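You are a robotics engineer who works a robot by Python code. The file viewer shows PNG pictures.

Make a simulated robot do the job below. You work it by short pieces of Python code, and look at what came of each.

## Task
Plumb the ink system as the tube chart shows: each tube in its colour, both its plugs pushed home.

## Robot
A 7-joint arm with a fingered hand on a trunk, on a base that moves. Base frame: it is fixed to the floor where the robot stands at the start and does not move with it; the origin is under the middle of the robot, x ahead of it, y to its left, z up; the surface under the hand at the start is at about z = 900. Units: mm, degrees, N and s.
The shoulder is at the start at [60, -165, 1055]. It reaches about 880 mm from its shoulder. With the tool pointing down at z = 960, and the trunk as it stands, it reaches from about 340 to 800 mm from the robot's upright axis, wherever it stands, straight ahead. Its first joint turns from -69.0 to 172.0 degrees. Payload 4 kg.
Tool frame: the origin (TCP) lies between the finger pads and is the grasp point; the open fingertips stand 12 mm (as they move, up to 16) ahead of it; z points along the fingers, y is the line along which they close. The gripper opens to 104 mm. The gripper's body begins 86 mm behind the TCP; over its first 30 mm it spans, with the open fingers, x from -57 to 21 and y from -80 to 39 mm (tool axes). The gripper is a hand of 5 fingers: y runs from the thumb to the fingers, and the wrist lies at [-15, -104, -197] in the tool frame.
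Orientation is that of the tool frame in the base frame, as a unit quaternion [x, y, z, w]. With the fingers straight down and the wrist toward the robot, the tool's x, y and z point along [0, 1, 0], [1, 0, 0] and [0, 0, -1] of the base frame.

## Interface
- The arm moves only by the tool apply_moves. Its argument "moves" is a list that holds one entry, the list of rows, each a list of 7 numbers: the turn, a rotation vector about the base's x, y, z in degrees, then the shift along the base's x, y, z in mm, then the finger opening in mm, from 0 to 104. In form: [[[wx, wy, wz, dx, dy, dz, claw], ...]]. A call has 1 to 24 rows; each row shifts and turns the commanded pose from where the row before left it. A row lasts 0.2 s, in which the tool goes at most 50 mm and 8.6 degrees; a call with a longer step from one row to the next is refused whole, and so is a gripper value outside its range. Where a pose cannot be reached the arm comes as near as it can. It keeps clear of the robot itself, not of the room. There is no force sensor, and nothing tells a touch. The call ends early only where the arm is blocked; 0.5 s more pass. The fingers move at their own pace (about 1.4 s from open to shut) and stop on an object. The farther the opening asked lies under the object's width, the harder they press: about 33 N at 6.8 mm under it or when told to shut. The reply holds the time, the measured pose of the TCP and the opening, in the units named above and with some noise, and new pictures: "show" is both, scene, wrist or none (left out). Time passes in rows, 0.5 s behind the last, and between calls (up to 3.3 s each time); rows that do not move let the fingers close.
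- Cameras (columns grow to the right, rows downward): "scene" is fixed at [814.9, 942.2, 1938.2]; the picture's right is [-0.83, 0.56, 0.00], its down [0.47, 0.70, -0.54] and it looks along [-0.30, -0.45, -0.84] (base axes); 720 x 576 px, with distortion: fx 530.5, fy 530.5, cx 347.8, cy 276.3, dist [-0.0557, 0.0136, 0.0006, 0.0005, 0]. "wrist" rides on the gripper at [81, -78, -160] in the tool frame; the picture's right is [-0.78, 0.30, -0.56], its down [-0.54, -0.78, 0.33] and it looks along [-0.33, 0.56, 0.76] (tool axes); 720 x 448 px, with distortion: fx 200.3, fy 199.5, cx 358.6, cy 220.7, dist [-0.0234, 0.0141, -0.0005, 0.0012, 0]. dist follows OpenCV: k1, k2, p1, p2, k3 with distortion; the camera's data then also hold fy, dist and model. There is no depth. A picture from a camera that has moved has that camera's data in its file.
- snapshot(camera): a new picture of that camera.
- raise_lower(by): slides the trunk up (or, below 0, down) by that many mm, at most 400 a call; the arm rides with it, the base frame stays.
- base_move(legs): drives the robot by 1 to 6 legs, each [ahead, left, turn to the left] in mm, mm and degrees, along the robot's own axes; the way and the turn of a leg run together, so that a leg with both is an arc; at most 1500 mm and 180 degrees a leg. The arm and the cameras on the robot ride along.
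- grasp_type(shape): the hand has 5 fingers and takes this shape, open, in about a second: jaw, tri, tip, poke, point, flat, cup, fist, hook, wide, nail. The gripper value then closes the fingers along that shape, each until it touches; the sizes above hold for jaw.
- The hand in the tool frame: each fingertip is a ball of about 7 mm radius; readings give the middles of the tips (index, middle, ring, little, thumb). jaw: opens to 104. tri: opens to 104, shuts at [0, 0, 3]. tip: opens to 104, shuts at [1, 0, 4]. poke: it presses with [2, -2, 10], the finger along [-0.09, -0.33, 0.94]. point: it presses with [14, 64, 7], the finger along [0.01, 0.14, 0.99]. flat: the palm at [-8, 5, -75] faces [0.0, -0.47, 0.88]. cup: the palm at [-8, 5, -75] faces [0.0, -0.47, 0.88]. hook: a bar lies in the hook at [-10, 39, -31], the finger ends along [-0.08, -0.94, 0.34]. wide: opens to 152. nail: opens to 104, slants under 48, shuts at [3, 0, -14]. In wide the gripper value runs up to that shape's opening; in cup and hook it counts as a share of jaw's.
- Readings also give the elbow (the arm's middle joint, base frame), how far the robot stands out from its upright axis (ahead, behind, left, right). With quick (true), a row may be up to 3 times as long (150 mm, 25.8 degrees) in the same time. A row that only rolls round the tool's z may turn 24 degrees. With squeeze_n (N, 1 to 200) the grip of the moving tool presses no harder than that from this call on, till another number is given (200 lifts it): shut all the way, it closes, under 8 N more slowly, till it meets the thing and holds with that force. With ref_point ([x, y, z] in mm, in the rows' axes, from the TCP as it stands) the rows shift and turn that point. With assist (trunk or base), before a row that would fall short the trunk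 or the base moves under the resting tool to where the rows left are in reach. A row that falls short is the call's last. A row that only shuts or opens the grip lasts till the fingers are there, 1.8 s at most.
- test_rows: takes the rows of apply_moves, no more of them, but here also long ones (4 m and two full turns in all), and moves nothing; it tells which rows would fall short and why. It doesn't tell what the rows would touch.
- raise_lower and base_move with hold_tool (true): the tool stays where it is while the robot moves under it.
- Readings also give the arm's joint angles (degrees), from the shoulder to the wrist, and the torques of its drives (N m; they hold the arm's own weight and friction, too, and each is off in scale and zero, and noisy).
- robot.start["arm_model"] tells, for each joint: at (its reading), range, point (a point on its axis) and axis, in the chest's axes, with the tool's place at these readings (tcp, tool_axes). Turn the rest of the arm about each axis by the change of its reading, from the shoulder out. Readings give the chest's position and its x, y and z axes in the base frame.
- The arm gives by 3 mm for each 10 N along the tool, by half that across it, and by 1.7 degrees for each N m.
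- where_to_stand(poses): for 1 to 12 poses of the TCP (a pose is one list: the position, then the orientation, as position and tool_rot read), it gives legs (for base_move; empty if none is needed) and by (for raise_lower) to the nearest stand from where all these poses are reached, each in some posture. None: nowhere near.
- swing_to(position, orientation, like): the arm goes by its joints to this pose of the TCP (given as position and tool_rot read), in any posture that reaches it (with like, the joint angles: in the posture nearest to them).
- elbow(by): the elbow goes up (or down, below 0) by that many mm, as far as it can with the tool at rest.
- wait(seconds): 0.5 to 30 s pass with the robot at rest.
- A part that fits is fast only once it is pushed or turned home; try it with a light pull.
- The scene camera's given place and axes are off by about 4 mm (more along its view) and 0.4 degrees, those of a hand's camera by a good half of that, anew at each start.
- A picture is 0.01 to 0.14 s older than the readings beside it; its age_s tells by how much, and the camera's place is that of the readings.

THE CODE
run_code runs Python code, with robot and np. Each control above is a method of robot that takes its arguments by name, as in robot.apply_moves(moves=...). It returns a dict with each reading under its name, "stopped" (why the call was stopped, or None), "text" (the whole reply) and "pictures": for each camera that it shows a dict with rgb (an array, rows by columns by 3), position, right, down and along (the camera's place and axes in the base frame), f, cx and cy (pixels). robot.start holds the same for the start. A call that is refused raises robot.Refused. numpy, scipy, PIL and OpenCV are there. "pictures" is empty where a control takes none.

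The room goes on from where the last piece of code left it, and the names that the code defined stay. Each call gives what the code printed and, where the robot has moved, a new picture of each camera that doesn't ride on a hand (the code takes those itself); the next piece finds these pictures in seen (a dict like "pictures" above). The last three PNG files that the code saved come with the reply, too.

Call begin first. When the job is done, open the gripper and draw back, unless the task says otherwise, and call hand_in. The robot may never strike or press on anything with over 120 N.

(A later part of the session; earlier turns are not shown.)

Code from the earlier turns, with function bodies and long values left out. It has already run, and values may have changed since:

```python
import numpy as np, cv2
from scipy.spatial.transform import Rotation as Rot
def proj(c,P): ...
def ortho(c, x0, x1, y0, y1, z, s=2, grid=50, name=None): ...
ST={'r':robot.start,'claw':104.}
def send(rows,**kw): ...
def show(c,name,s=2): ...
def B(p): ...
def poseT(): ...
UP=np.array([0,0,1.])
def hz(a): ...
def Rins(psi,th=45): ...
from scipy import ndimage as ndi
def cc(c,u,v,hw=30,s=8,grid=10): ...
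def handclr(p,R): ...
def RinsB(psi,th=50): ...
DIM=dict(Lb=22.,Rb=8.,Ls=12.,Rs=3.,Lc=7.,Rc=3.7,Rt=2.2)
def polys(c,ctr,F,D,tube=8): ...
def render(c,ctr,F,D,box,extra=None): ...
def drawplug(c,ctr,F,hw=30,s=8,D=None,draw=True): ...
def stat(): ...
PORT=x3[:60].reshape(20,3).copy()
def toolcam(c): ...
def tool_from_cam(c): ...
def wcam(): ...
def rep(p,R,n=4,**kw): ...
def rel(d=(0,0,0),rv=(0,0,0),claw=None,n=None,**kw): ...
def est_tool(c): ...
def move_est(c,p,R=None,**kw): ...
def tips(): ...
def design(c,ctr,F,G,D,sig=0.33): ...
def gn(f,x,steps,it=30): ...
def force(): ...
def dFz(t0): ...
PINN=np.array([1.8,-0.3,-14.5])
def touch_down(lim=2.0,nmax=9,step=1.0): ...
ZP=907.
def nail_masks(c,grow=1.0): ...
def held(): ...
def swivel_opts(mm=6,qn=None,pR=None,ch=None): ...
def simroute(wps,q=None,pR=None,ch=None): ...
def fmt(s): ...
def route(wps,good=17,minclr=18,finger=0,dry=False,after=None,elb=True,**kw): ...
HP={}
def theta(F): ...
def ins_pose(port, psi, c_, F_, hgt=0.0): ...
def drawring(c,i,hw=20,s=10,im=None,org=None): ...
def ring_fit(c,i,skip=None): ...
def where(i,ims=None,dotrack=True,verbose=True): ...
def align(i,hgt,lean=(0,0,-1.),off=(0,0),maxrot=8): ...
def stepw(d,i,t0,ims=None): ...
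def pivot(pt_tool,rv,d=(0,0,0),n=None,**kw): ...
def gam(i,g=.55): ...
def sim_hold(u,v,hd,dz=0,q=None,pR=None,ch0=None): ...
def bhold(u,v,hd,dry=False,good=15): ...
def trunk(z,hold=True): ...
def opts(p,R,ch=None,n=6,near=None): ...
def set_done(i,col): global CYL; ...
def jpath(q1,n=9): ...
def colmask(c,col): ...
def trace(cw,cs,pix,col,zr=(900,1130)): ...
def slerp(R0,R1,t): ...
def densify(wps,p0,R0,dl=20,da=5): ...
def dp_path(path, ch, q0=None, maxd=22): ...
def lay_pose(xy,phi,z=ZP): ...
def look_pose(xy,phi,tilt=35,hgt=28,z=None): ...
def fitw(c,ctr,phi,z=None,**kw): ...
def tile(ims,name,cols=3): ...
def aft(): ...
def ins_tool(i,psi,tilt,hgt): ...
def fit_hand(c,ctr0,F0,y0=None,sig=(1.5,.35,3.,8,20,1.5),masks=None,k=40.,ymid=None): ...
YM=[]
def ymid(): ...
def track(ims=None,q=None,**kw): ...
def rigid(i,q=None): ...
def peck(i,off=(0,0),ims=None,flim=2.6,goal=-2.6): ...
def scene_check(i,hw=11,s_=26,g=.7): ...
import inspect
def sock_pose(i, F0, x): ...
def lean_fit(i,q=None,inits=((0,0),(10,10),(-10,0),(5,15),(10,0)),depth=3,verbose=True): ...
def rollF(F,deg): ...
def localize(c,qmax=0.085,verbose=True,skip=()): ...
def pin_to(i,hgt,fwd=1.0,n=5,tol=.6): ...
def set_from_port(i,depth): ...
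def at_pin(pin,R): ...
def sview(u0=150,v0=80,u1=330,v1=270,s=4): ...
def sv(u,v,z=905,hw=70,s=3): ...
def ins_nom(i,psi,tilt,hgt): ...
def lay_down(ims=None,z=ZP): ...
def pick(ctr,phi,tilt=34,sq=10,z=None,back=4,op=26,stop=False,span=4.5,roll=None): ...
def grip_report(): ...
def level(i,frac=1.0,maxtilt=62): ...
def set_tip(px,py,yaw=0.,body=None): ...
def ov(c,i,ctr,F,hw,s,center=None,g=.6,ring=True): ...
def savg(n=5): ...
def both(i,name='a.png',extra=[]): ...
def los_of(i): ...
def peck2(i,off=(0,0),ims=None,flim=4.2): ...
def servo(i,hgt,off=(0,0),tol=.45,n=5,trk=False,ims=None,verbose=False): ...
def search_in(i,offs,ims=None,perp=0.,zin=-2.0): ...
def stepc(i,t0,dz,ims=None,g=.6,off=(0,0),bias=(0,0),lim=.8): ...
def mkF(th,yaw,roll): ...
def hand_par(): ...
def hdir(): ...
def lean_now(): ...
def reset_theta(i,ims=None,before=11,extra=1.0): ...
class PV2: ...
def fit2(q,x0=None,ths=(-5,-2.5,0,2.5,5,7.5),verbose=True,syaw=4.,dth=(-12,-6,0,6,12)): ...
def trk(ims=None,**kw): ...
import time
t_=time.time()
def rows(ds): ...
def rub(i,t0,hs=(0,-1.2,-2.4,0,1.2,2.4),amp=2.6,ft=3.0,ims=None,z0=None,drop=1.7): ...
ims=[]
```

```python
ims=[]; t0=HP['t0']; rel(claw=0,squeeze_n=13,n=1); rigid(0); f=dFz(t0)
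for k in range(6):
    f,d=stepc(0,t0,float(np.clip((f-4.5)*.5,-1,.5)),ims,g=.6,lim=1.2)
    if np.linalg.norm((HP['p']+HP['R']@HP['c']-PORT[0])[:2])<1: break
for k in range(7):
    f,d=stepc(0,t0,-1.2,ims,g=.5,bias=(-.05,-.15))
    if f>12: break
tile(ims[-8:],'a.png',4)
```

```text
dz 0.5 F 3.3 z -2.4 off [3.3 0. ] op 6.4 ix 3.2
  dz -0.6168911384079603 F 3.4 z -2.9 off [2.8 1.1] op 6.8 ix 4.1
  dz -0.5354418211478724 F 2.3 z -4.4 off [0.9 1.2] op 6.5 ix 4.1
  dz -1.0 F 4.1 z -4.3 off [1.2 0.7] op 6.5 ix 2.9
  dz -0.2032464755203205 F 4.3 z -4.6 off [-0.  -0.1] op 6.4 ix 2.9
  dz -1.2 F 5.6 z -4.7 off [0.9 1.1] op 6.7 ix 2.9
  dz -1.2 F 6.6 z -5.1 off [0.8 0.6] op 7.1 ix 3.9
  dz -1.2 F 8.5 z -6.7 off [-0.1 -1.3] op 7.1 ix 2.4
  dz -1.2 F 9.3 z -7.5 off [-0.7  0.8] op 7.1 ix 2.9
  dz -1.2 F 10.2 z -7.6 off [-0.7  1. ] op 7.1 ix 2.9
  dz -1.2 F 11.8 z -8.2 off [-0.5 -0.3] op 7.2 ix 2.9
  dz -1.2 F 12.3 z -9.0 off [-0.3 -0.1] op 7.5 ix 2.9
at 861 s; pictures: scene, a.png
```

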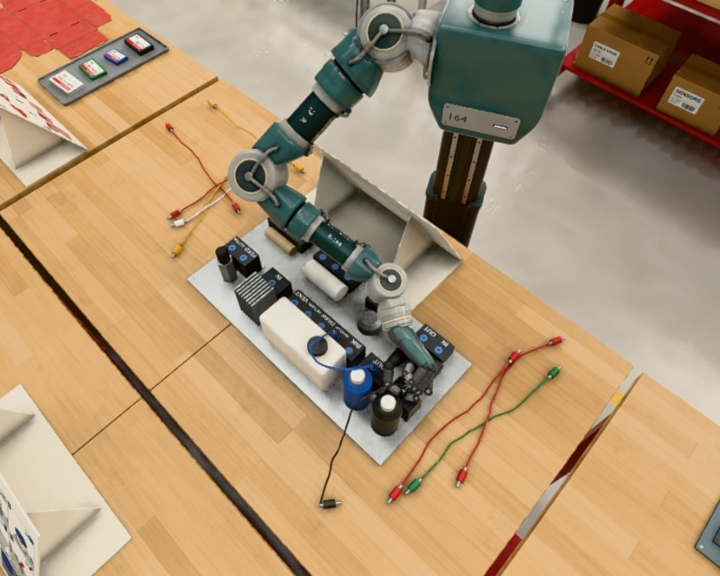

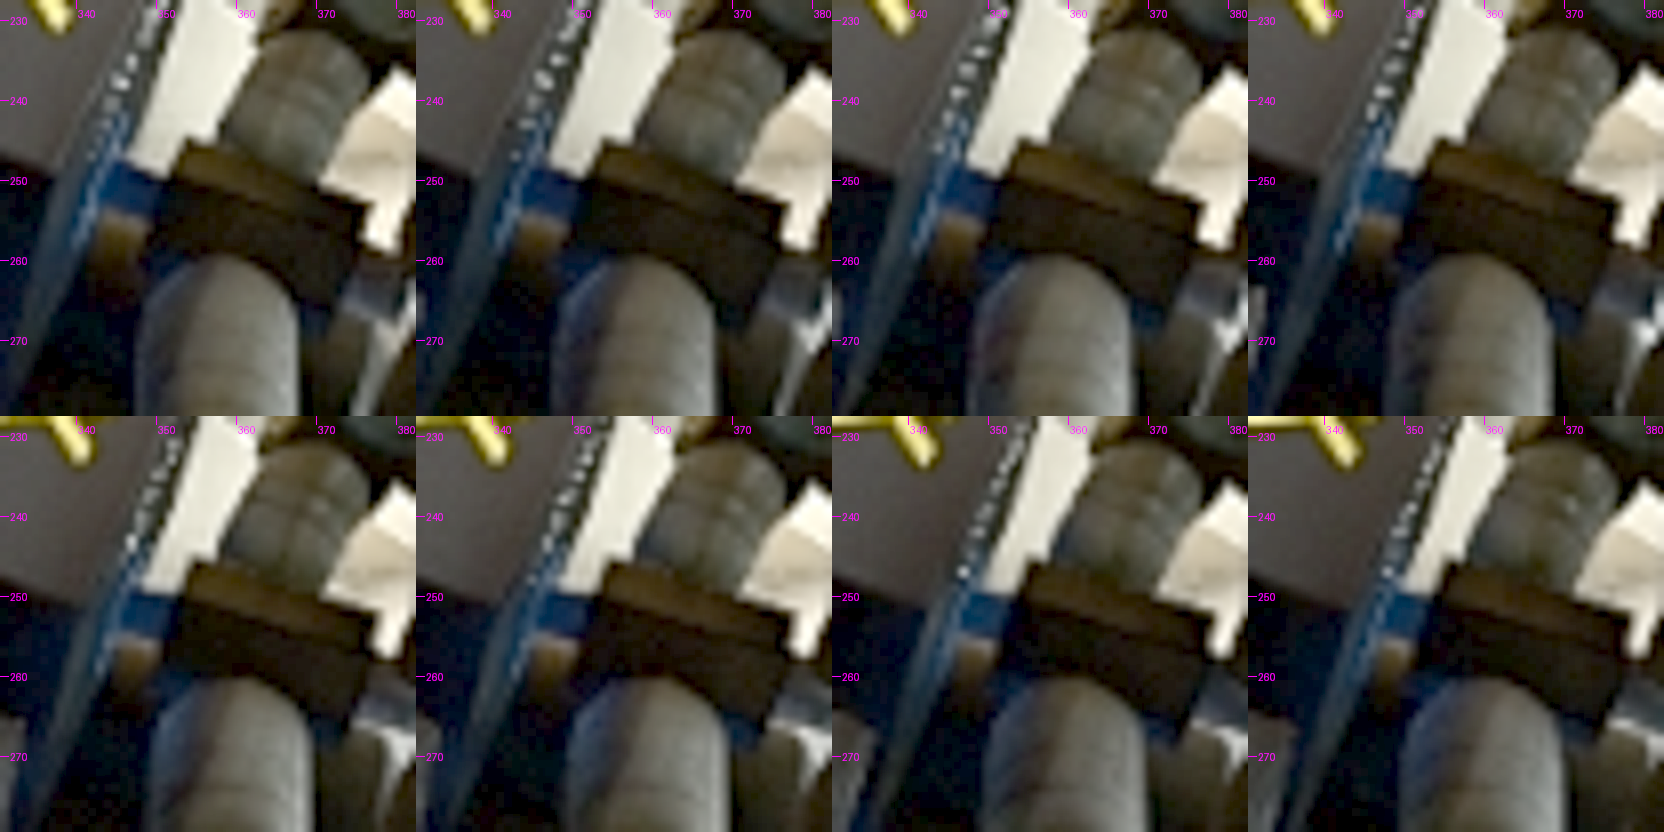

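```python
ims=[]; rel(claw=0,squeeze_n=18,n=1); rigid(0); fp=dFz(t0)
for k in range(10):
    f,d=stepc(0,t0,-1.2,ims,g=.5,bias=(-.05,-.15),off=(0.3,-.6))
    if f>21 or ST['r']['fingertips'][0][0]>7: break
tile(ims[-8:],'a.png',4)
```

```text
dz -1.2 F 14.4 z -9.6 off [-0.2  0.8] op 7.6 ix 3.7
  dz -1.2 F 13.7 z -11.5 off [ 0.1 -1. ] op 7.5 ix 3.7
  dz -1.2 F 13.3 z -12.6 off [ 0.2 -1.3] op 7.5 ix 3.7
  dz -1.2 F 13.7 z -12.7 off [ 0.2 -1.3] op 7.5 ix 3.7
  dz -1.2 F 15.1 z -13.0 off [ 0.4 -1.3] op 7.5 ix 3.7
  dz -1.2 F 18.2 z -13.9 off [0.6 0.1] op 7.6 ix 3.7
  dz -1.2 F 19.0 z -14.0 off [0.6 0.1] op 7.6 ix 3.7
  dz -1.2 F 20.6 z -14.8 off [ 0.6 -0.4] op 7.6 ix 3.4
  dz -1.2 F 23.6 z -14.7 off [ 0.6 -1. ] op 7.5 ix 2.6
at 867 s; pictures: scene, a.png
```

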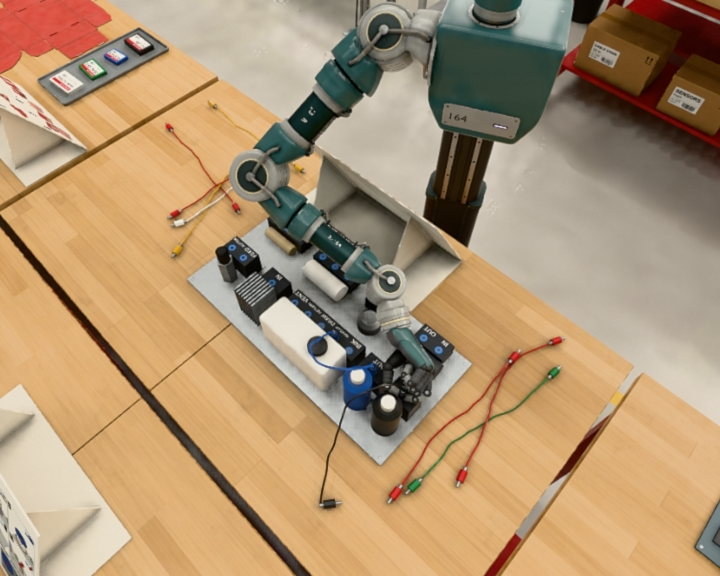

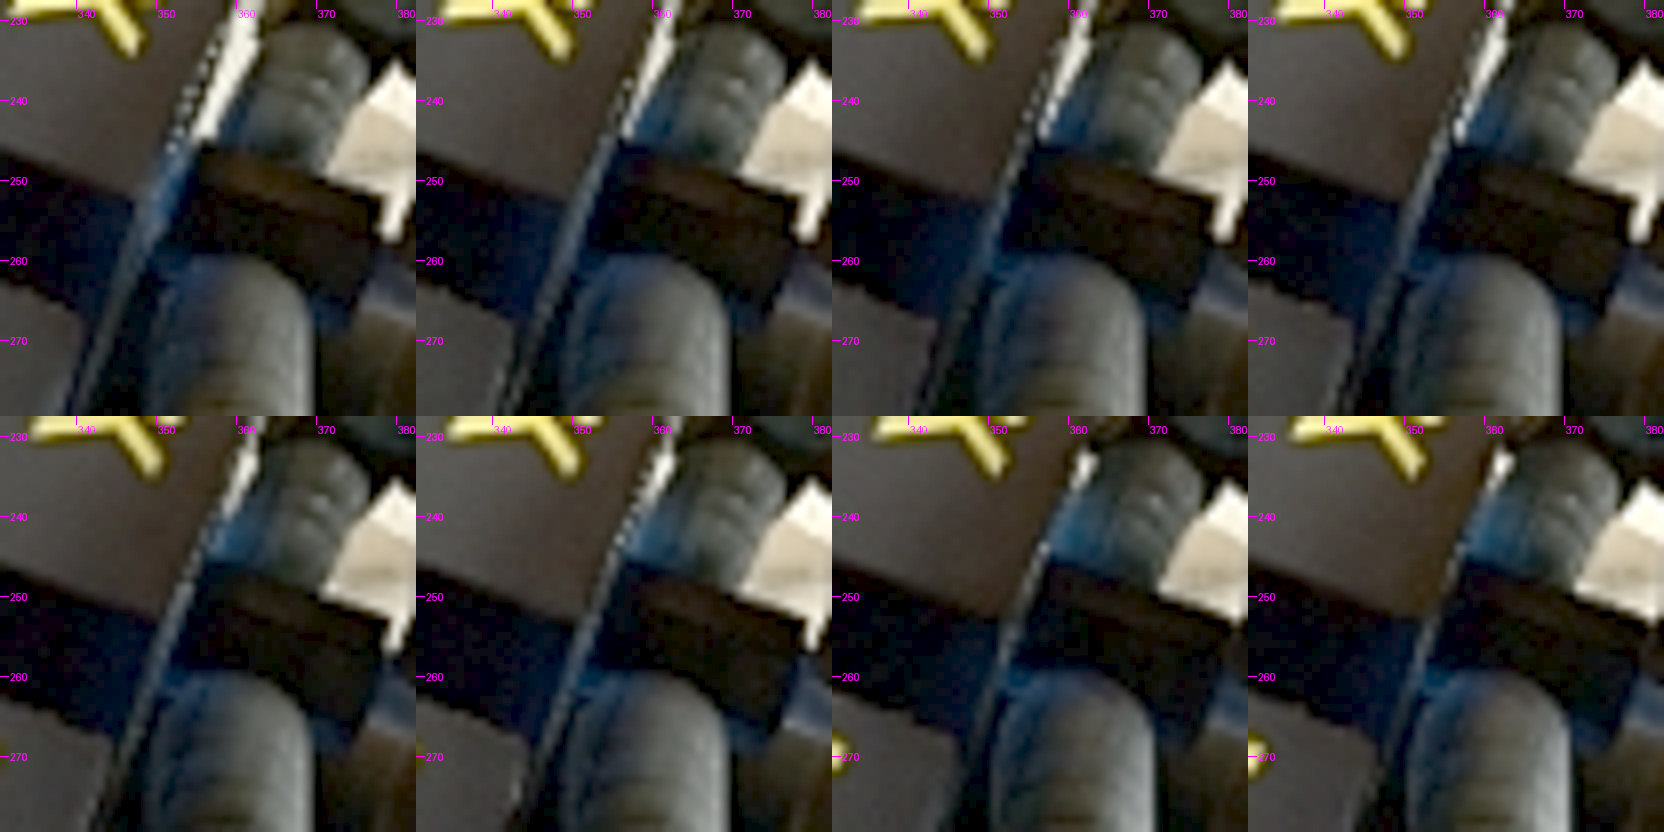

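```python
import io,contextlib
def quiet(f,*a,**k):
    with contextlib.redirect_stdout(io.StringIO()): return f(*a,**k)
def finish(i,col,ims,back=20):
    t0=HP['t0']; f=dFz(t0); L=[]
    for k in range(16):
        f,d=quiet(stepc,i,t0,2.5 if f>5 else 1.2,None,g=.5,bias=(-.05,-.15)); L.append((round(f,1),round(d,1)))
        if f<-4.5: break
    ims.append(gam(cc(HP['ql'],357,254,26,8),.55)); print('  unload/pull',[(float(a),float(b)) for a,b in L[-5:]])
    rel([0,0,-2.5]); h=hdir(); rel(claw=22,n=2); ims.append(gam(cc(wcam(),357,254,26,8),.55))
    rel(-back*h+[0,0,7],n=3); ims.append(gam(cc(wcam(),350,258,26,8),.55)); set_done(i,col); stat()
ims=[]; finish(0,'black',ims)
p,R=poseT(); pin=p+R@PINN
wps=[at_pin(pin+[-5,0,30],RinsB(20,45)),at_pin(pin+[-10,10,130],RinsB(20,35))]
route(wps); c=wcam(); ims.append(gam(cc(c,*proj(c,PORT[0]+10*UP),26,8),.55)); tile(ims,'a.png',4)
ortho(savg(3),760,1000,480,720,907,3,20,'b.png')
```

```text
unload/pull [(1.7, -12.6), (1.4, -12.5), (-2.1, -11.6), (-2.9, -11.7), (-5.8, -11.5)]
t 873.6 tcp [658.48 569.7  978.2 ] q [ 45.  38. -96. 108. -33. -42.  19.] elb [ 595.  126. 1201.] open 22.1 clr [30.  9.] chest [ 215.  340. 1402.]
t 875.8 tcp [ 644.08  577.34 1104.  ] q [  78.   41. -101.  121.   32.  -43.    7.] elb [ 662.  142. 1343.] open 22.1 clr [ 57. 101.] chest [ 214.  341. 1402.]
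at 876 s; pictures: scene, a.png, b.png
```

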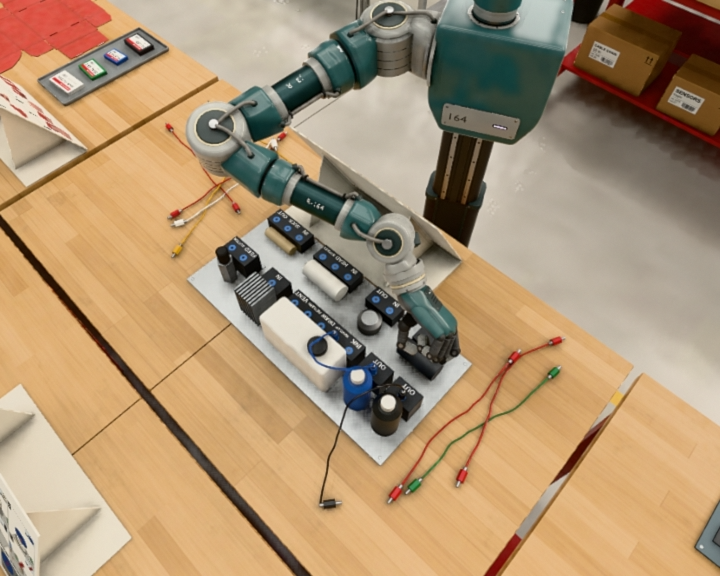

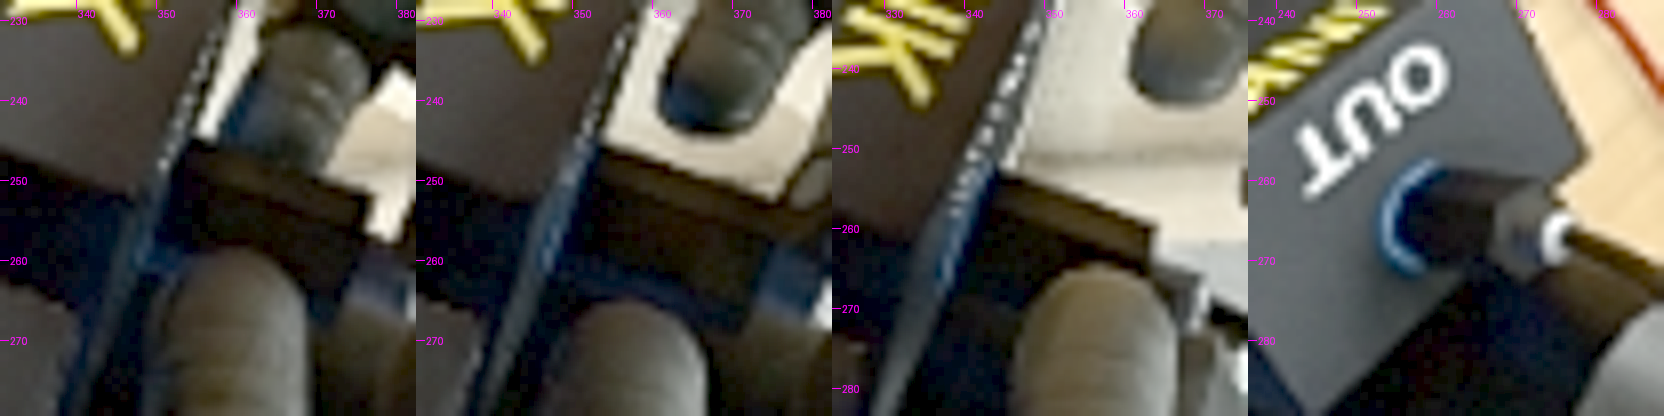

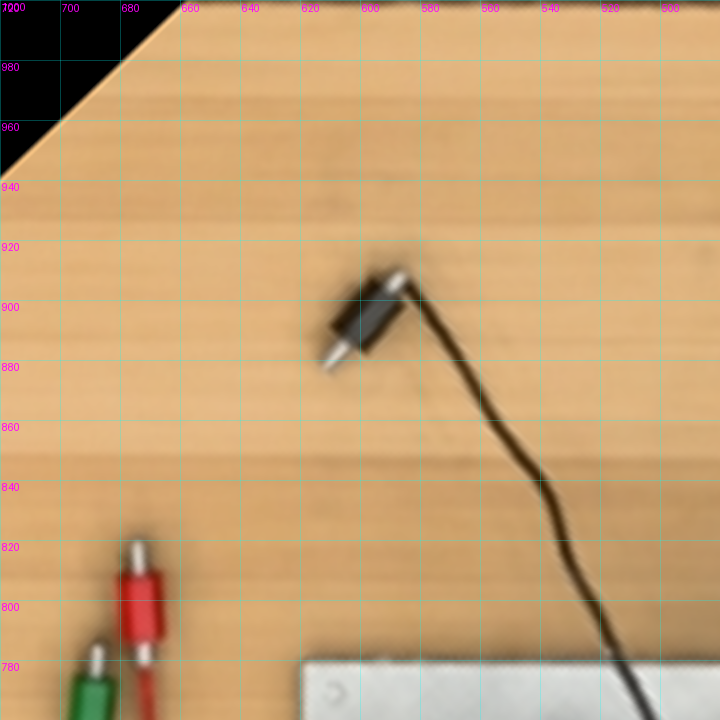

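```python
p,R=look_pose((895,598),141); rep(p,R,n=3,hds=(25,35),vs=range(380,561,45),zs=(1270,1310,1350),us=(215,))
p0,R0_=poseT()
wps=[at_pin([680,600,1210],slerp(R0_,Rins(100,30),.4)),at_pin([800,640,1190],Rins(100,30)),at_pin([870,630,1080],Rins(110,34))]
route(wps,dry=True)
```

```text
hand clr board 30.0 chart 399.0
  s 44 (215, 560, 1350, 35) [  62.   55. -100.   45.  -15.   52.  124.] [ 662.  346. 1250.] clr 97
  s 44 (215, 515, 1350, 35) [ 62.  51. -97.  45. -20.  49. 129.] [ 667.  321. 1243.] clr 95
  s 42 (215, 470, 1350, 35) [  65.   47. -101.   44.  -18.   46.  131.] [ 674.  306. 1243.] clr 96
0 q[ 62.  27. -71.  66.  58. -37.  57.] clr 68 fing 108 marg 23 j6 37 err 0.3 score 22.9
at 876 s; pictures: none, as the robot has not moved
```

```python
rel(claw=40)
ok=route(wps) and bhold(215,480,35) and trunk(1330)
if ok:
    ok=route([at_pin([895,600,990],Rins(135,34)),look_pose((895,598),141)])
    if ok: pick(np.array([895,598,ZP]),141,stop=True); show(wcam(),'a.png')
```

```text
t 883.5 tcp [ 867.61  637.92 1065.4 ] q [ 62.  27. -71.  67.  57. -37.  59.] elb [ 644.  213. 1262.] open 38.8 clr [119. 126.] chest [ 216.  340. 1402.]
base [215.8 484.8  35. ] tool moved [-1.3  -0.33 -0.2 ]
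t 888.7 tcp [ 866.31  637.58 1065.2 ] q [ 52.  62. -69.  90.  64. -29.  59.] elb [ 644.  225. 1301.] open 38.8 clr [145. 127.] chest [ 220.  480. 1402.]
t 893.6 tcp [889.21 585.82 923.1 ] q [ 46.  49. -54.  51. 119. -54. -31.] elb [ 648.  283. 1173.] open 38.9 clr [55. 29.] chest [ 221.  480. 1329.]
fit1 [894.1  597.38 140.51   2.71] 8.9
fit2 [892.89 597.59 140.6    4.58] 8.5
at 897 s; pictures: scene, pk.png, a.png
```

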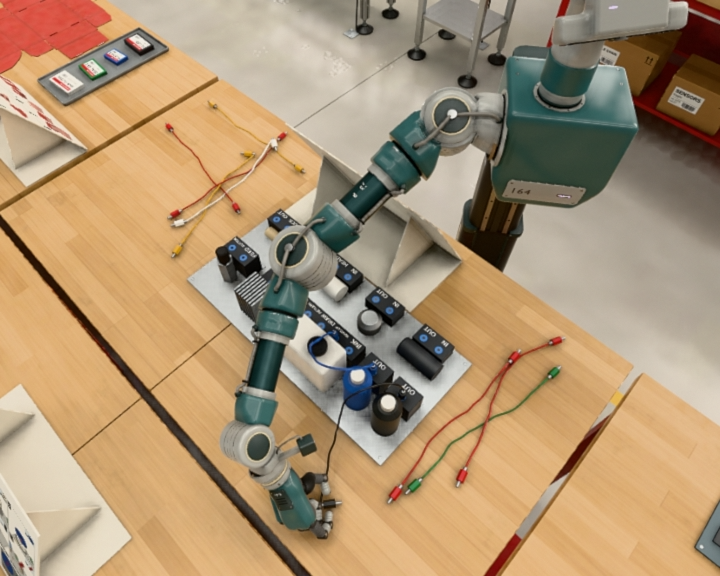

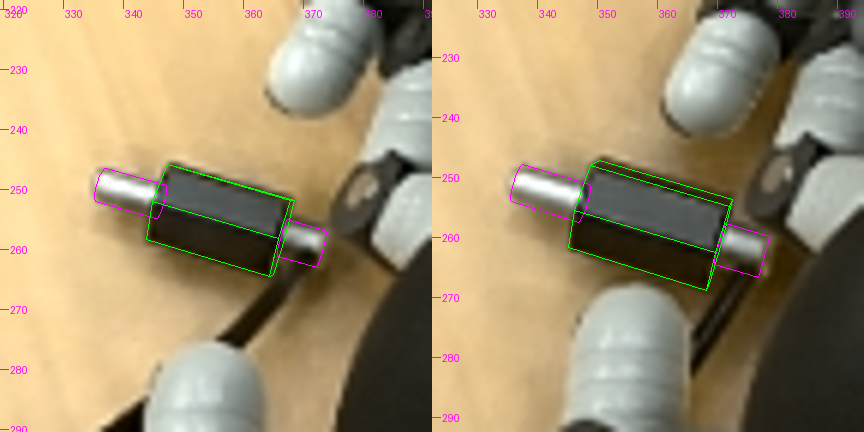

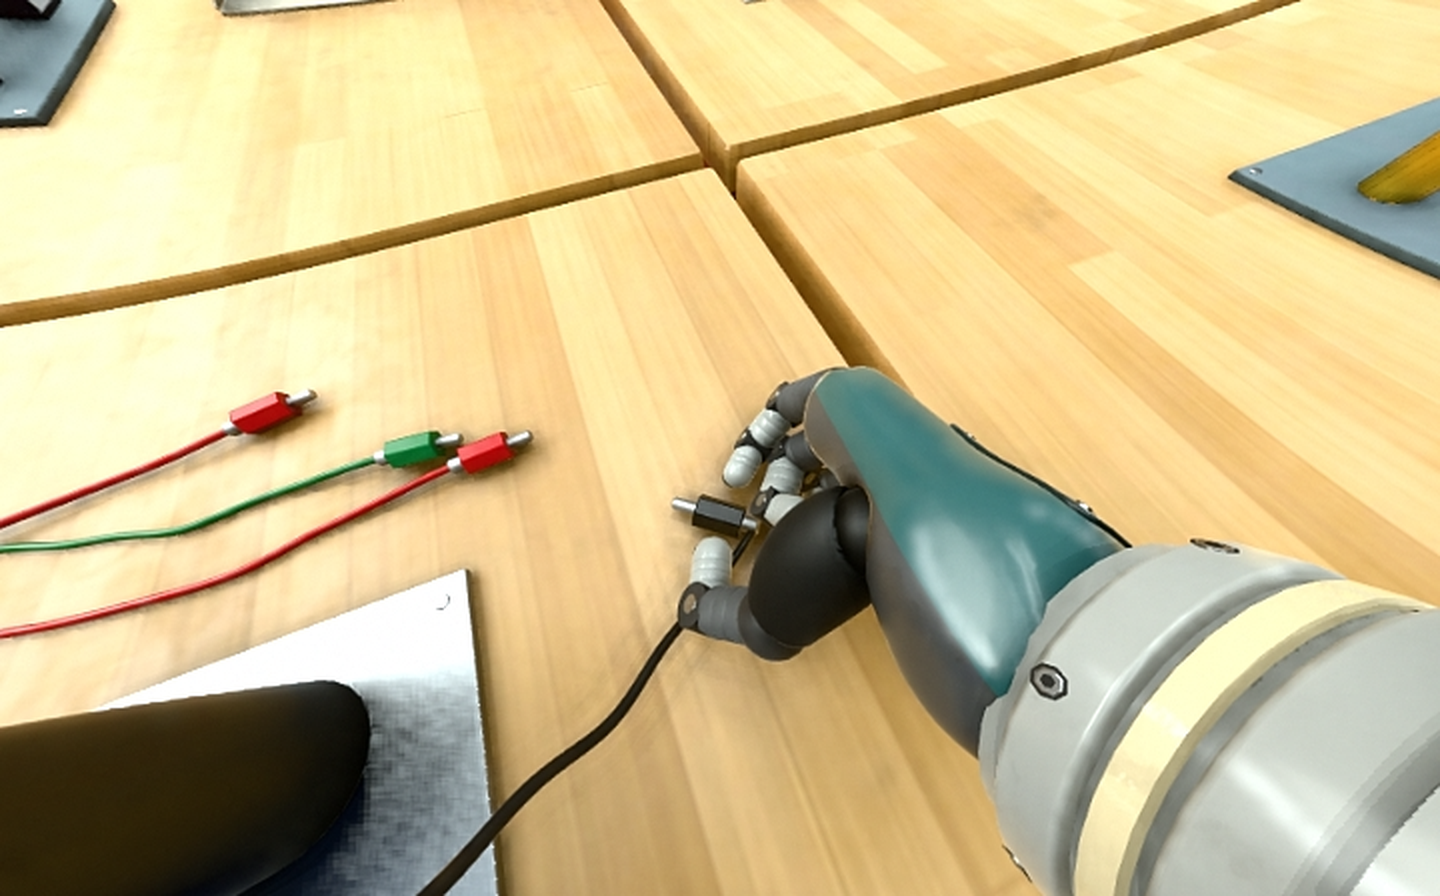

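```python
def pick(ctr,phi,tilt=34,sq=10,z=None,back=4,op=26,stop=False,span=4.5,roll=None,skip1=False):
    ims=[]; z=ZP if z is None else z; YM.clear()
    def hand(x):
        rho=(x[3]+45)%60-45
        rl=float(np.clip(30+rho-3.5-13,0,9)) if roll is None else roll
        return Rot.from_rotvec(hz(x[2])*rl,degrees=True).as_matrix()@Rins(x[2],tilt),rl
    if not skip1:
        c=wcam(); ctr,F,x,rs=fitw(c,ctr,phi,z,span=span,dphi=(-8,0,8)); print('fit1',x,round(rs,1)); ims.append(drawplug(c,ctr,F,36,5)); phi=x[2]
        if rs>14: tile(ims,'pk.png'); return False
        R,rl=hand(x); g=ctr-back*F[:,0]-R@PINN
        move_est(c,g+[0,0,22],R,claw=op); rel(); move_est(wcam(),g+[0,0,10+rl*.2],R)
    c=wcam(); ctr,F,x,rs=fitw(c,ctr,phi,z,span=3,dphi=(-6,0,6)); print('fit2',x,round(rs,1)); ims.append(drawplug(c,ctr,F,36,5))
    HP['last']=(ctr,x[2])
    if stop or rs>14: tile(ims,'pk.png'); return False
    R,rl=hand(x); g=ctr-back*F[:,0]-R@PINN
    move_est(c,g+[0,0,7.5+rl*.3],R); rel([0,0,-1.5]); L=touch_down(2.2,9); c=wcam(); p,Rr=est_tool(c); print('roll',round(rl),'touch',np.array(L),'pin',p+Rr@PINN)
    ctr,F,x,rs=fitw(c,ctr,x[2],z,span=1.5); p,Rr=tool_from_cam(c); HP.update(c=Rr.T@(ctr-p),F=Rr.T@F); print('fit3',x,round(rs,1),'in tool',HP['c'])
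    rel(claw=0,squeeze_n=sq); rel(n=2); print(tips())
    rel([0,0,12],n=3); rel(); YM.clear(); print(tips())
    if not held(): ims.append(cc(wcam(),360,255,45,4)); tile(ims,'pk.png',4); return False
    x=hand_par(); x[3]=0; x[4]=(x[4]+20)%60-20; trk(ims,x0=x,dth=(-4,0,4)); tile(ims,'pk.png',4)
    return True
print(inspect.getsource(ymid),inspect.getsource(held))
print(pick(*HP['last'],skip1=True))
```

```text
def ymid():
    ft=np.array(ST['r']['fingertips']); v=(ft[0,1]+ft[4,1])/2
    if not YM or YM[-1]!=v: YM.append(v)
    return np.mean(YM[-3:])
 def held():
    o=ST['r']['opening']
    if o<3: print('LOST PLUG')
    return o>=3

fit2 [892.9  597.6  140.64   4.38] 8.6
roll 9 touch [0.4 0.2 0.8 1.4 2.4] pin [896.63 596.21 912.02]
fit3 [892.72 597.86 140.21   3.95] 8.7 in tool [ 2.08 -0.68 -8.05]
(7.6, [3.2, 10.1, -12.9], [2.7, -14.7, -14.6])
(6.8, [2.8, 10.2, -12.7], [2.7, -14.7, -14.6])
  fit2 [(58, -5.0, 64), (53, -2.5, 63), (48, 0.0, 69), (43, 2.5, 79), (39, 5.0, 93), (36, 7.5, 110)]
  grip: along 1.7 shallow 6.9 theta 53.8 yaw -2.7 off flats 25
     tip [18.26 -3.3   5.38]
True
at 904 s; pictures: scene, pk.png
```

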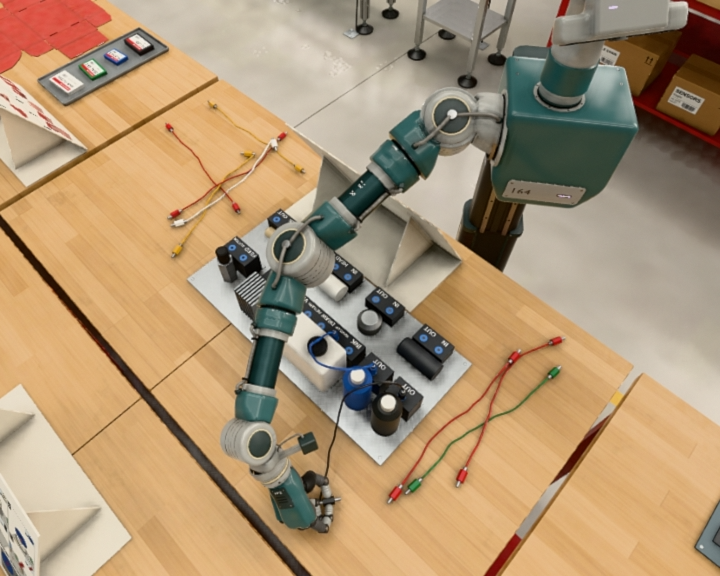

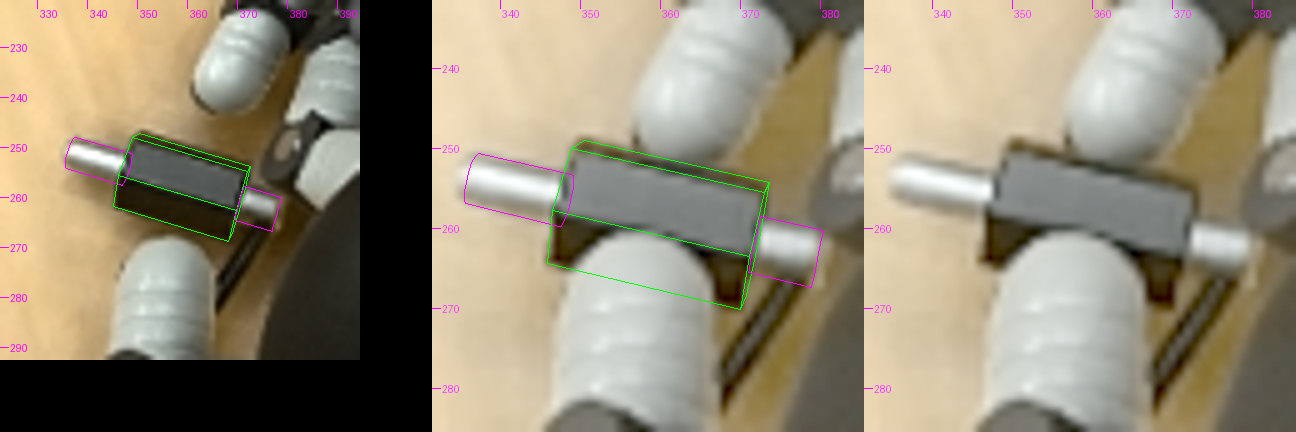

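```python
rel([0,0,-11],n=3); rel(claw=26,n=2); rel([0,0,12])
print(pick(*HP['last'],roll=0))
```

```text
fit1 [891.05 595.   134.23   1.42] 8.7
fit2 [889.1  594.83 133.65   2.87] 8.1
roll 0 touch [ 0.5 -0.3  0.5  1.   1.1  2.5] pin [891.59 591.31 908.04]
fit3 [887.54 592.51 131.72   2.24] 8.8 in tool [  4.65  -2.12 -12.17]
(8.9, [4.5, 10.3, -14.0], [3.3, -14.7, -13.9])
(8.2, [4.7, 10.2, -13.8], [3.6, -14.2, -13.4])
  fit2 [(55, -5.0, 89), (49, -2.5, 96), (44, 0.0, 105), (42, 2.5, 114), (36, 5.0, 117), (32, 7.5, 138)]
  grip: along 2.8 shallow 3.0 theta 53.8 yaw -4.4 off flats -23
     tip [21.39 -3.67  2.88]
True
at 918 s; pictures: scene, pk.png
```

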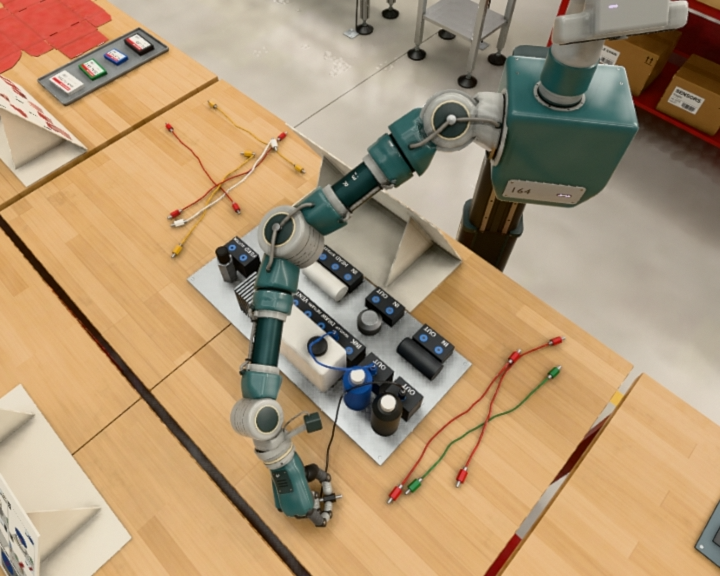

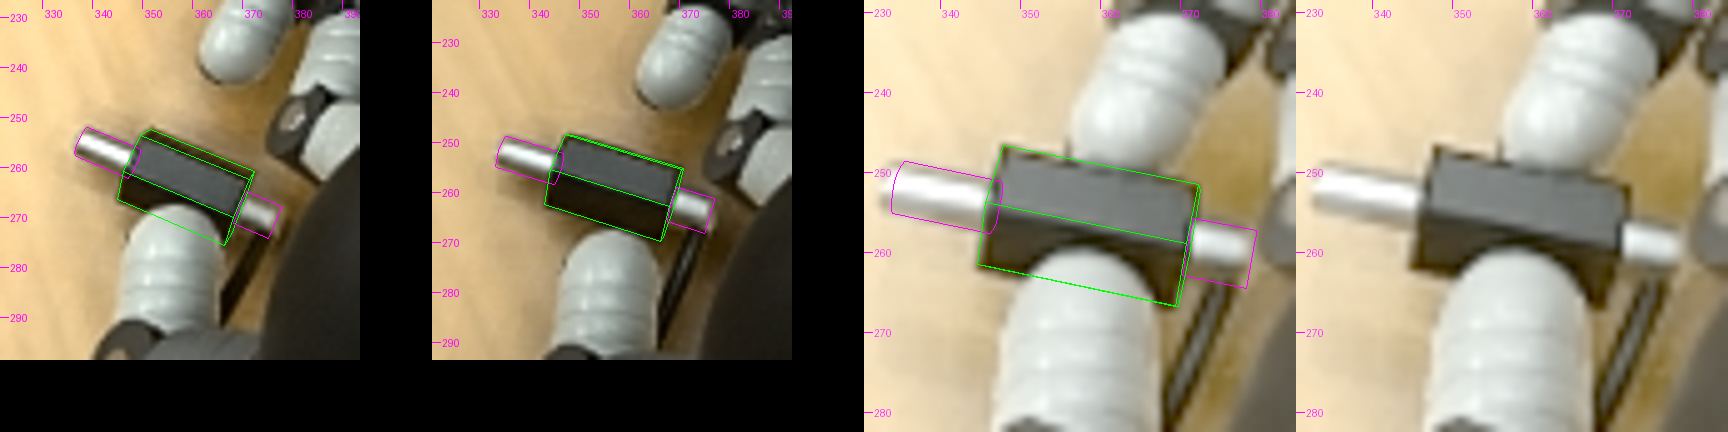

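```python
def regrip(ims,fz=5.5,sq=10,op=17):
    t0=force()[0]; rel([0,0,-8],n=2); L=touch_down(1.5,8); rel(claw=op,n=1); L2=[]
    for k in range(8):
        f=dFz(t0); L2.append(round(f,1))
        if f>fz: break
        rel([0,0,-1])
    p,R=est_tool(wcam()); print(np.array(L),np.array(L2),'pin',p+R@PINN)
    rel(claw=0,squeeze_n=sq); rel(n=2); print(tips()); rel([0,0,15],n=3); rel(); YM.clear(); print(tips())
    x=hand_par(); x[3]=0; x[2]=56; x[1]=-12; trk(ims,x0=x,dth=(-4,0,4))
ims=[]; regrip(ims); tile(ims,'a.png',4)
```

```text
[0.  0.2 0.7 2.3] [1.3 0.7 2.3 3.7 5.8] pin [891.93 590.65 908.3 ]
(11.0, [3.0, 11.9, -13.7], [3.1, -14.2, -16.3])
(10.4, [2.6, 11.7, -14.2], [2.1, -13.3, -14.2])
  fit2 [(63, -5.0, 60), (60, -2.5, 59), (55, 0.0, 61), (50, 2.5, 71), (45, 5.0, 83), (40, 7.5, 99)]
  grip: along 3.4 shallow 3.4 theta 59.0 yaw -2.0 off flats -28
     tip [23.18 -1.57  1.81]
at 927 s; pictures: scene, a.png
```

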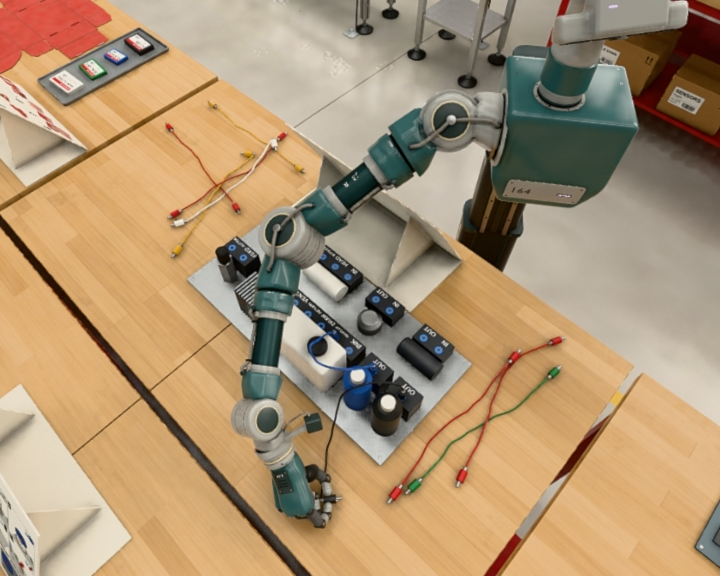

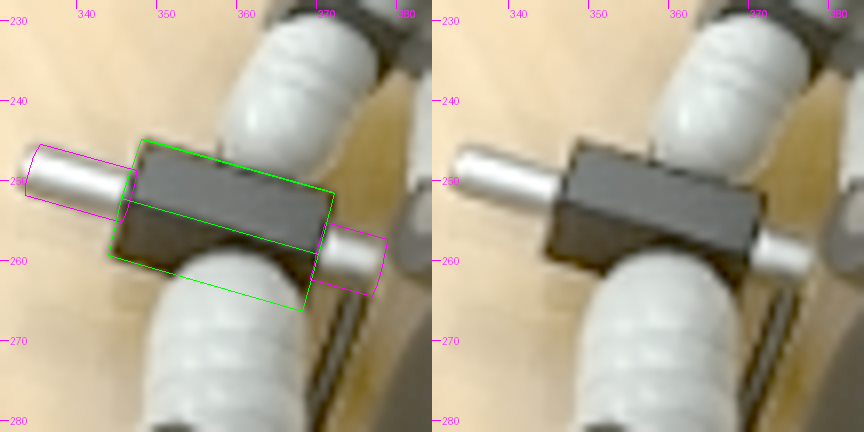

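```python
for psi in (-40,-32,-25,-18,-10):
    for tl in (58,):
        o=[handclr(*ins_tool(2,psi,tl,h)) for h in (0,-6,-11)]
        b=np.min([x[0] for x in o],0); print(psi,tl,'fingers',b[:17].round().astype(int),'rest',b[17:].min().round(),'chart',o[0][1].min().round())
for psi in (-32,-22):
    rep(*ins_tool(2,psi,58,-5),n=3,hds=(-15,0,12,25),vs=range(70,491,70),zs=(1340,1400))
```

```text
-40 58 fingers [ 0  5  6 -2  4  9  8 12 27 30 41 28  7 27 30 47 33] rest 39.0 chart 19.0
-32 58 fingers [ 1  5  8 -3  8 11 10 14 28 31 45 30  7 26 30 48 39] rest 41.0 chart 19.0
-25 58 fingers [ 3  5  9 -4 13 14 12 16 29 31 47 32  7 25 30 47 41] rest 41.0 chart 21.0
-18 58 fingers [ 5  5  9 -2 19 16 13 18 31 32 48 36  5 24 29 46 42] rest 40.0 chart 25.0
-10 58 fingers [ 5  5  9  4 25 17 15 20 32 33 50 40  0 21 27 45 43] rest 37.0 chart 12.0
hand clr board 2.0 chart 21.0
  s 12 (210, 350, 1400, 0) [  57.   13. -114.  103.  -15.  -87.   40.] [ 547.  129. 1213.] clr 23
  s 12 (210, 420, 1400, 12) [  48.   38. -105.  116.  -25.  -86.   38.] [ 542.  126. 1209.] clr 23
  s 12 (210, 350, 1400, 12) [  48.   26. -103.  109.  -22.  -90.   35.] [ 554.  122. 1187.] clr 23
hand clr board 2.0 chart 25.0
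  s 14 (210, 280, 1400, 12) [  47.   20. -101.  103.  -22.  -81.   29.] [ 554.   87. 1177.] clr 26
  s 14 (210, 350, 1400, 0) [  58.   18. -115.  107.  -20.  -76.   36.] [ 543.   98. 1218.] clr 26
  s 14 (210, 350, 1400, 12) [  53.   30. -110.  112.  -23.  -81.   37.] [ 567.  101. 1213.] clr 26
at 927 s; pictures: none, as the robot has not moved
```

```python
rep(*ins_tool(2,-13,58,-5),n=4,hds=(0,12,25),vs=range(140,491,70),zs=(1400,))
ok=route([at_pin([880,600,990],Rins(125,34)),at_pin([840,610,1080],Rins(105,34))],step=20) and trunk(1400) and bhold(210,300,15)
ims=[]; trk(ims); tile(ims,'a.png',4)
Ra=poseT()[1]; Rb=RinsB(-13,40)
wps=[at_pin([770,610,1150],slerp(Ra,Rb,.3)),at_pin([690,580,1165],slerp(Ra,Rb,.65)),at_pin([650,500,1140],Rb),at_pin([650,432,1070],Rb),ins_tool(2,-13,50,32),ins_tool(2,-13,58,14)]
route(wps,dry=True)
```

```text
hand clr board 2.0 chart 15.0
  s 15 (210, 210, 1400, 25) [ 40.  25. -88. 103. -25. -75.  23.] [ 571.   57. 1159.] clr 28
  s 15 (210, 280, 1400, 12) [  52.   23. -106.  106.  -22.  -72.   31.] [ 569.   68. 1200.] clr 28
  s 15 (210, 140, 1400, 25) [ 45.  14. -90.  91. -21. -75.  24.] [ 572.   58. 1162.] clr 28
  s 15 (210, 210, 1400, 12) [  51.   12. -103.   96.  -19.  -73.   28.] [ 565.   62. 1185.] clr 28
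t 931.8 tcp [ 833.72  617.67 1065.2 ] q [ 56.  71. -67. 107.  55. -39.  77.] elb [ 631.  186. 1264.] open 9.1 clr [87. 93.] chest [ 219.  479. 1330.]
base [212.3 301.   14.5] tool moved [0.15 3.04 1.4 ]
t 941.4 tcp [ 835.3  620.7 1067. ] q [ 64.  10. -76.  63.  46. -39.  71.] elb [ 614.  191. 1254.] open 9.1 clr [101.  94.] chest [ 213.  298. 1400.]
  fit2 [(73, -5.0, 110), (68, -2.5, 95), (64, 0.0, 97), (60, 2.5, 103), (54, 5.0, 103), (49, 7.5, 119)]
  grip: along 3.2 shallow 4.6 theta 66.9 yaw -1.3 off flats -28
     tip [24.58 -1.59 -0.02]
0 q[  69.   23. -124.  113.  -15.  -80.   46.] clr 8 fing 4 marg 19 j6 43 err 0.1 score 4.3
at 941 s; pictures: scene, a.png
```

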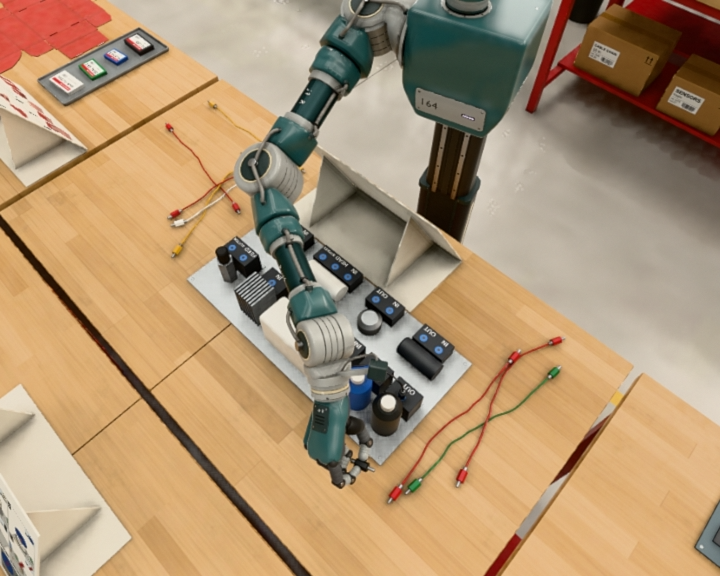

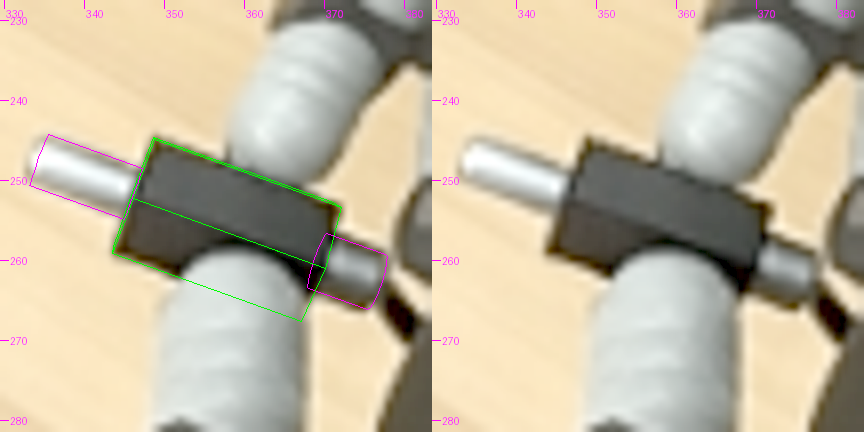

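```python
def pick(ctr,phi,tilt=34,sq=10,z=None,back=4,op=28,stop=False,span=4.5,roll=0,skip1=False,yo=1.5,fz=3.0):
    ims=[]; z=ZP if z is None else z; YM.clear(); PN=PINN+[0,yo,0]
    hand=lambda x:Rot.from_rotvec(hz(x[2])*roll,degrees=True).as_matrix()@Rins(x[2],tilt)
    if not skip1:
        c=wcam(); ctr,F,x,rs=fitw(c,ctr,phi,z,span=span,dphi=(-8,0,8)); print('fit1',x,round(rs,1)); ims.append(drawplug(c,ctr,F,36,5)); phi=x[2]
        if rs>14: tile(ims,'pk.png'); return False
        R=hand(x); g=ctr-back*F[:,0]-R@PN
        move_est(c,g+[0,0,22],R,claw=op); rel(); move_est(wcam(),g+[0,0,10],R)
    c=wcam(); ctr,F,x,rs=fitw(c,ctr,phi,z,span=3,dphi=(-6,0,6)); print('fit2',x,round(rs,1)); ims.append(drawplug(c,ctr,F,36,5))
    HP['last']=(ctr,x[2])
    if stop or rs>14: tile(ims,'pk.png'); return False
    R=hand(x); g=ctr-back*F[:,0]-R@PN
    move_est(c,g+[0,0,6.5],R); c=wcam(); ctr,F,x,rs=fitw(c,ctr,x[2],z,span=1.5); p,Rr=tool_from_cam(c); e=(ctr-back*F[:,0]-(p+Rr@PN))*[1,1,0]
    rel(e*.8+[0,0,-1.5]); L=touch_down(fz,9); c=wcam(); p,Rr=est_tool(c); print('touch',np.array(L),'pin',p+Rr@PINN)
    ctr,F,x,rs=fitw(c,ctr,x[2],z,span=1.5); p,Rr=tool_from_cam(c); HP.update(c=Rr.T@(ctr-p),F=Rr.T@F); print('fit3',x,round(rs,1),'in tool',HP['c']); HP['last']=(ctr,x[2])
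    rel(claw=0,squeeze_n=sq); rel(n=2); print(tips())
    rel([0,0,13],n=3); rel(); YM.clear(); print(tips())
    if not held(): ims.append(cc(wcam(),360,255,45,4)); tile(ims,'pk.png',4); return False
    x=hand_par(); x[3]=0; x[4]=(x[4]+20)%60-20; trk(ims,x0=x,dth=(-4,0,4)); tile(ims,'pk.png',4)
    return True
print(PINN)
ims=[]
if route([at_pin([890,655,1000],Rins(100,34)),at_pin([890,655,935],Rins(100,34))],step=25):
    last=lay_down(ims); rel([0,0,8]); print(pick(*last)); tile(ims,'a.png',4)
```

```text
[  1.8  -0.3 -14.5]
ROUTE NOT OK 0 0 q[ 64. -15. -73.  11.  69. -21.  39.] clr 87 fing 96 marg 8 j6 21 err 8.3 score -100.0
at 941 s; pictures: none, as the robot has not moved
```

```python
ims=[]
if bhold(212,440,28) and route([at_pin([890,655,1000],Rins(100,34)),at_pin([890,655,935],Rins(100,34))],step=25):
    last=lay_down(ims); rel([0,0,8]); print(pick(*last)); tile(ims,'a.png',4)
```

```text
base [208.  440.1  28.4] tool moved [-0.89  0.6  -0.3 ]
t 947.1 tcp [ 834.41  621.31 1066.7 ] q [ 55.  51. -71.  93.  47. -37.  76.] elb [ 626.  191. 1270.] open 9.1 clr [121.  94.] chest [ 212.  436. 1400.]
t 950.5 tcp [888.56 660.78 922.2 ] q [ 50.  30. -74.  57.  45. -20.  71.] elb [ 618.  296. 1210.] open 9.0 clr [52. 29.] chest [ 210.  438. 1400.]
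down at [889.1 656.  912. ] 3.7
[884.96 659.48 102.51   3.35] 7.7038562594557884
fit1 [886.3  660.54 102.96   3.04] 8.0
fit2 [884.31 660.46 102.8    3.19] 8.3
touch [0.9 0.8 1.1 1.5 3.  4.2] pin [885.93 654.8  907.94]
fit3 [885.64 660.75 102.72   2.09] 9.6 in tool [  6.22   0.54 -10.62]
(10.3, [3.8, 11.2, -14.1], [3.2, -13.2, -15.6])
(8.8, [3.7, 10.9, -13.9], [3.2, -13.2, -15.6])
  fit2 [(59, -5.0, 70), (54, -2.5, 69), (50, 0.0, 72), (45, 2.5, 82), (41, 5.0, 98), (37, 7.5, 120)]
  grip: along 4.9 shallow 5.0 theta 54.2 yaw -2.2 off flats -29
     tip [22.03 -2.01  5.6 ]
True
at 970 s; pictures: scene, pk.png, a.png
```

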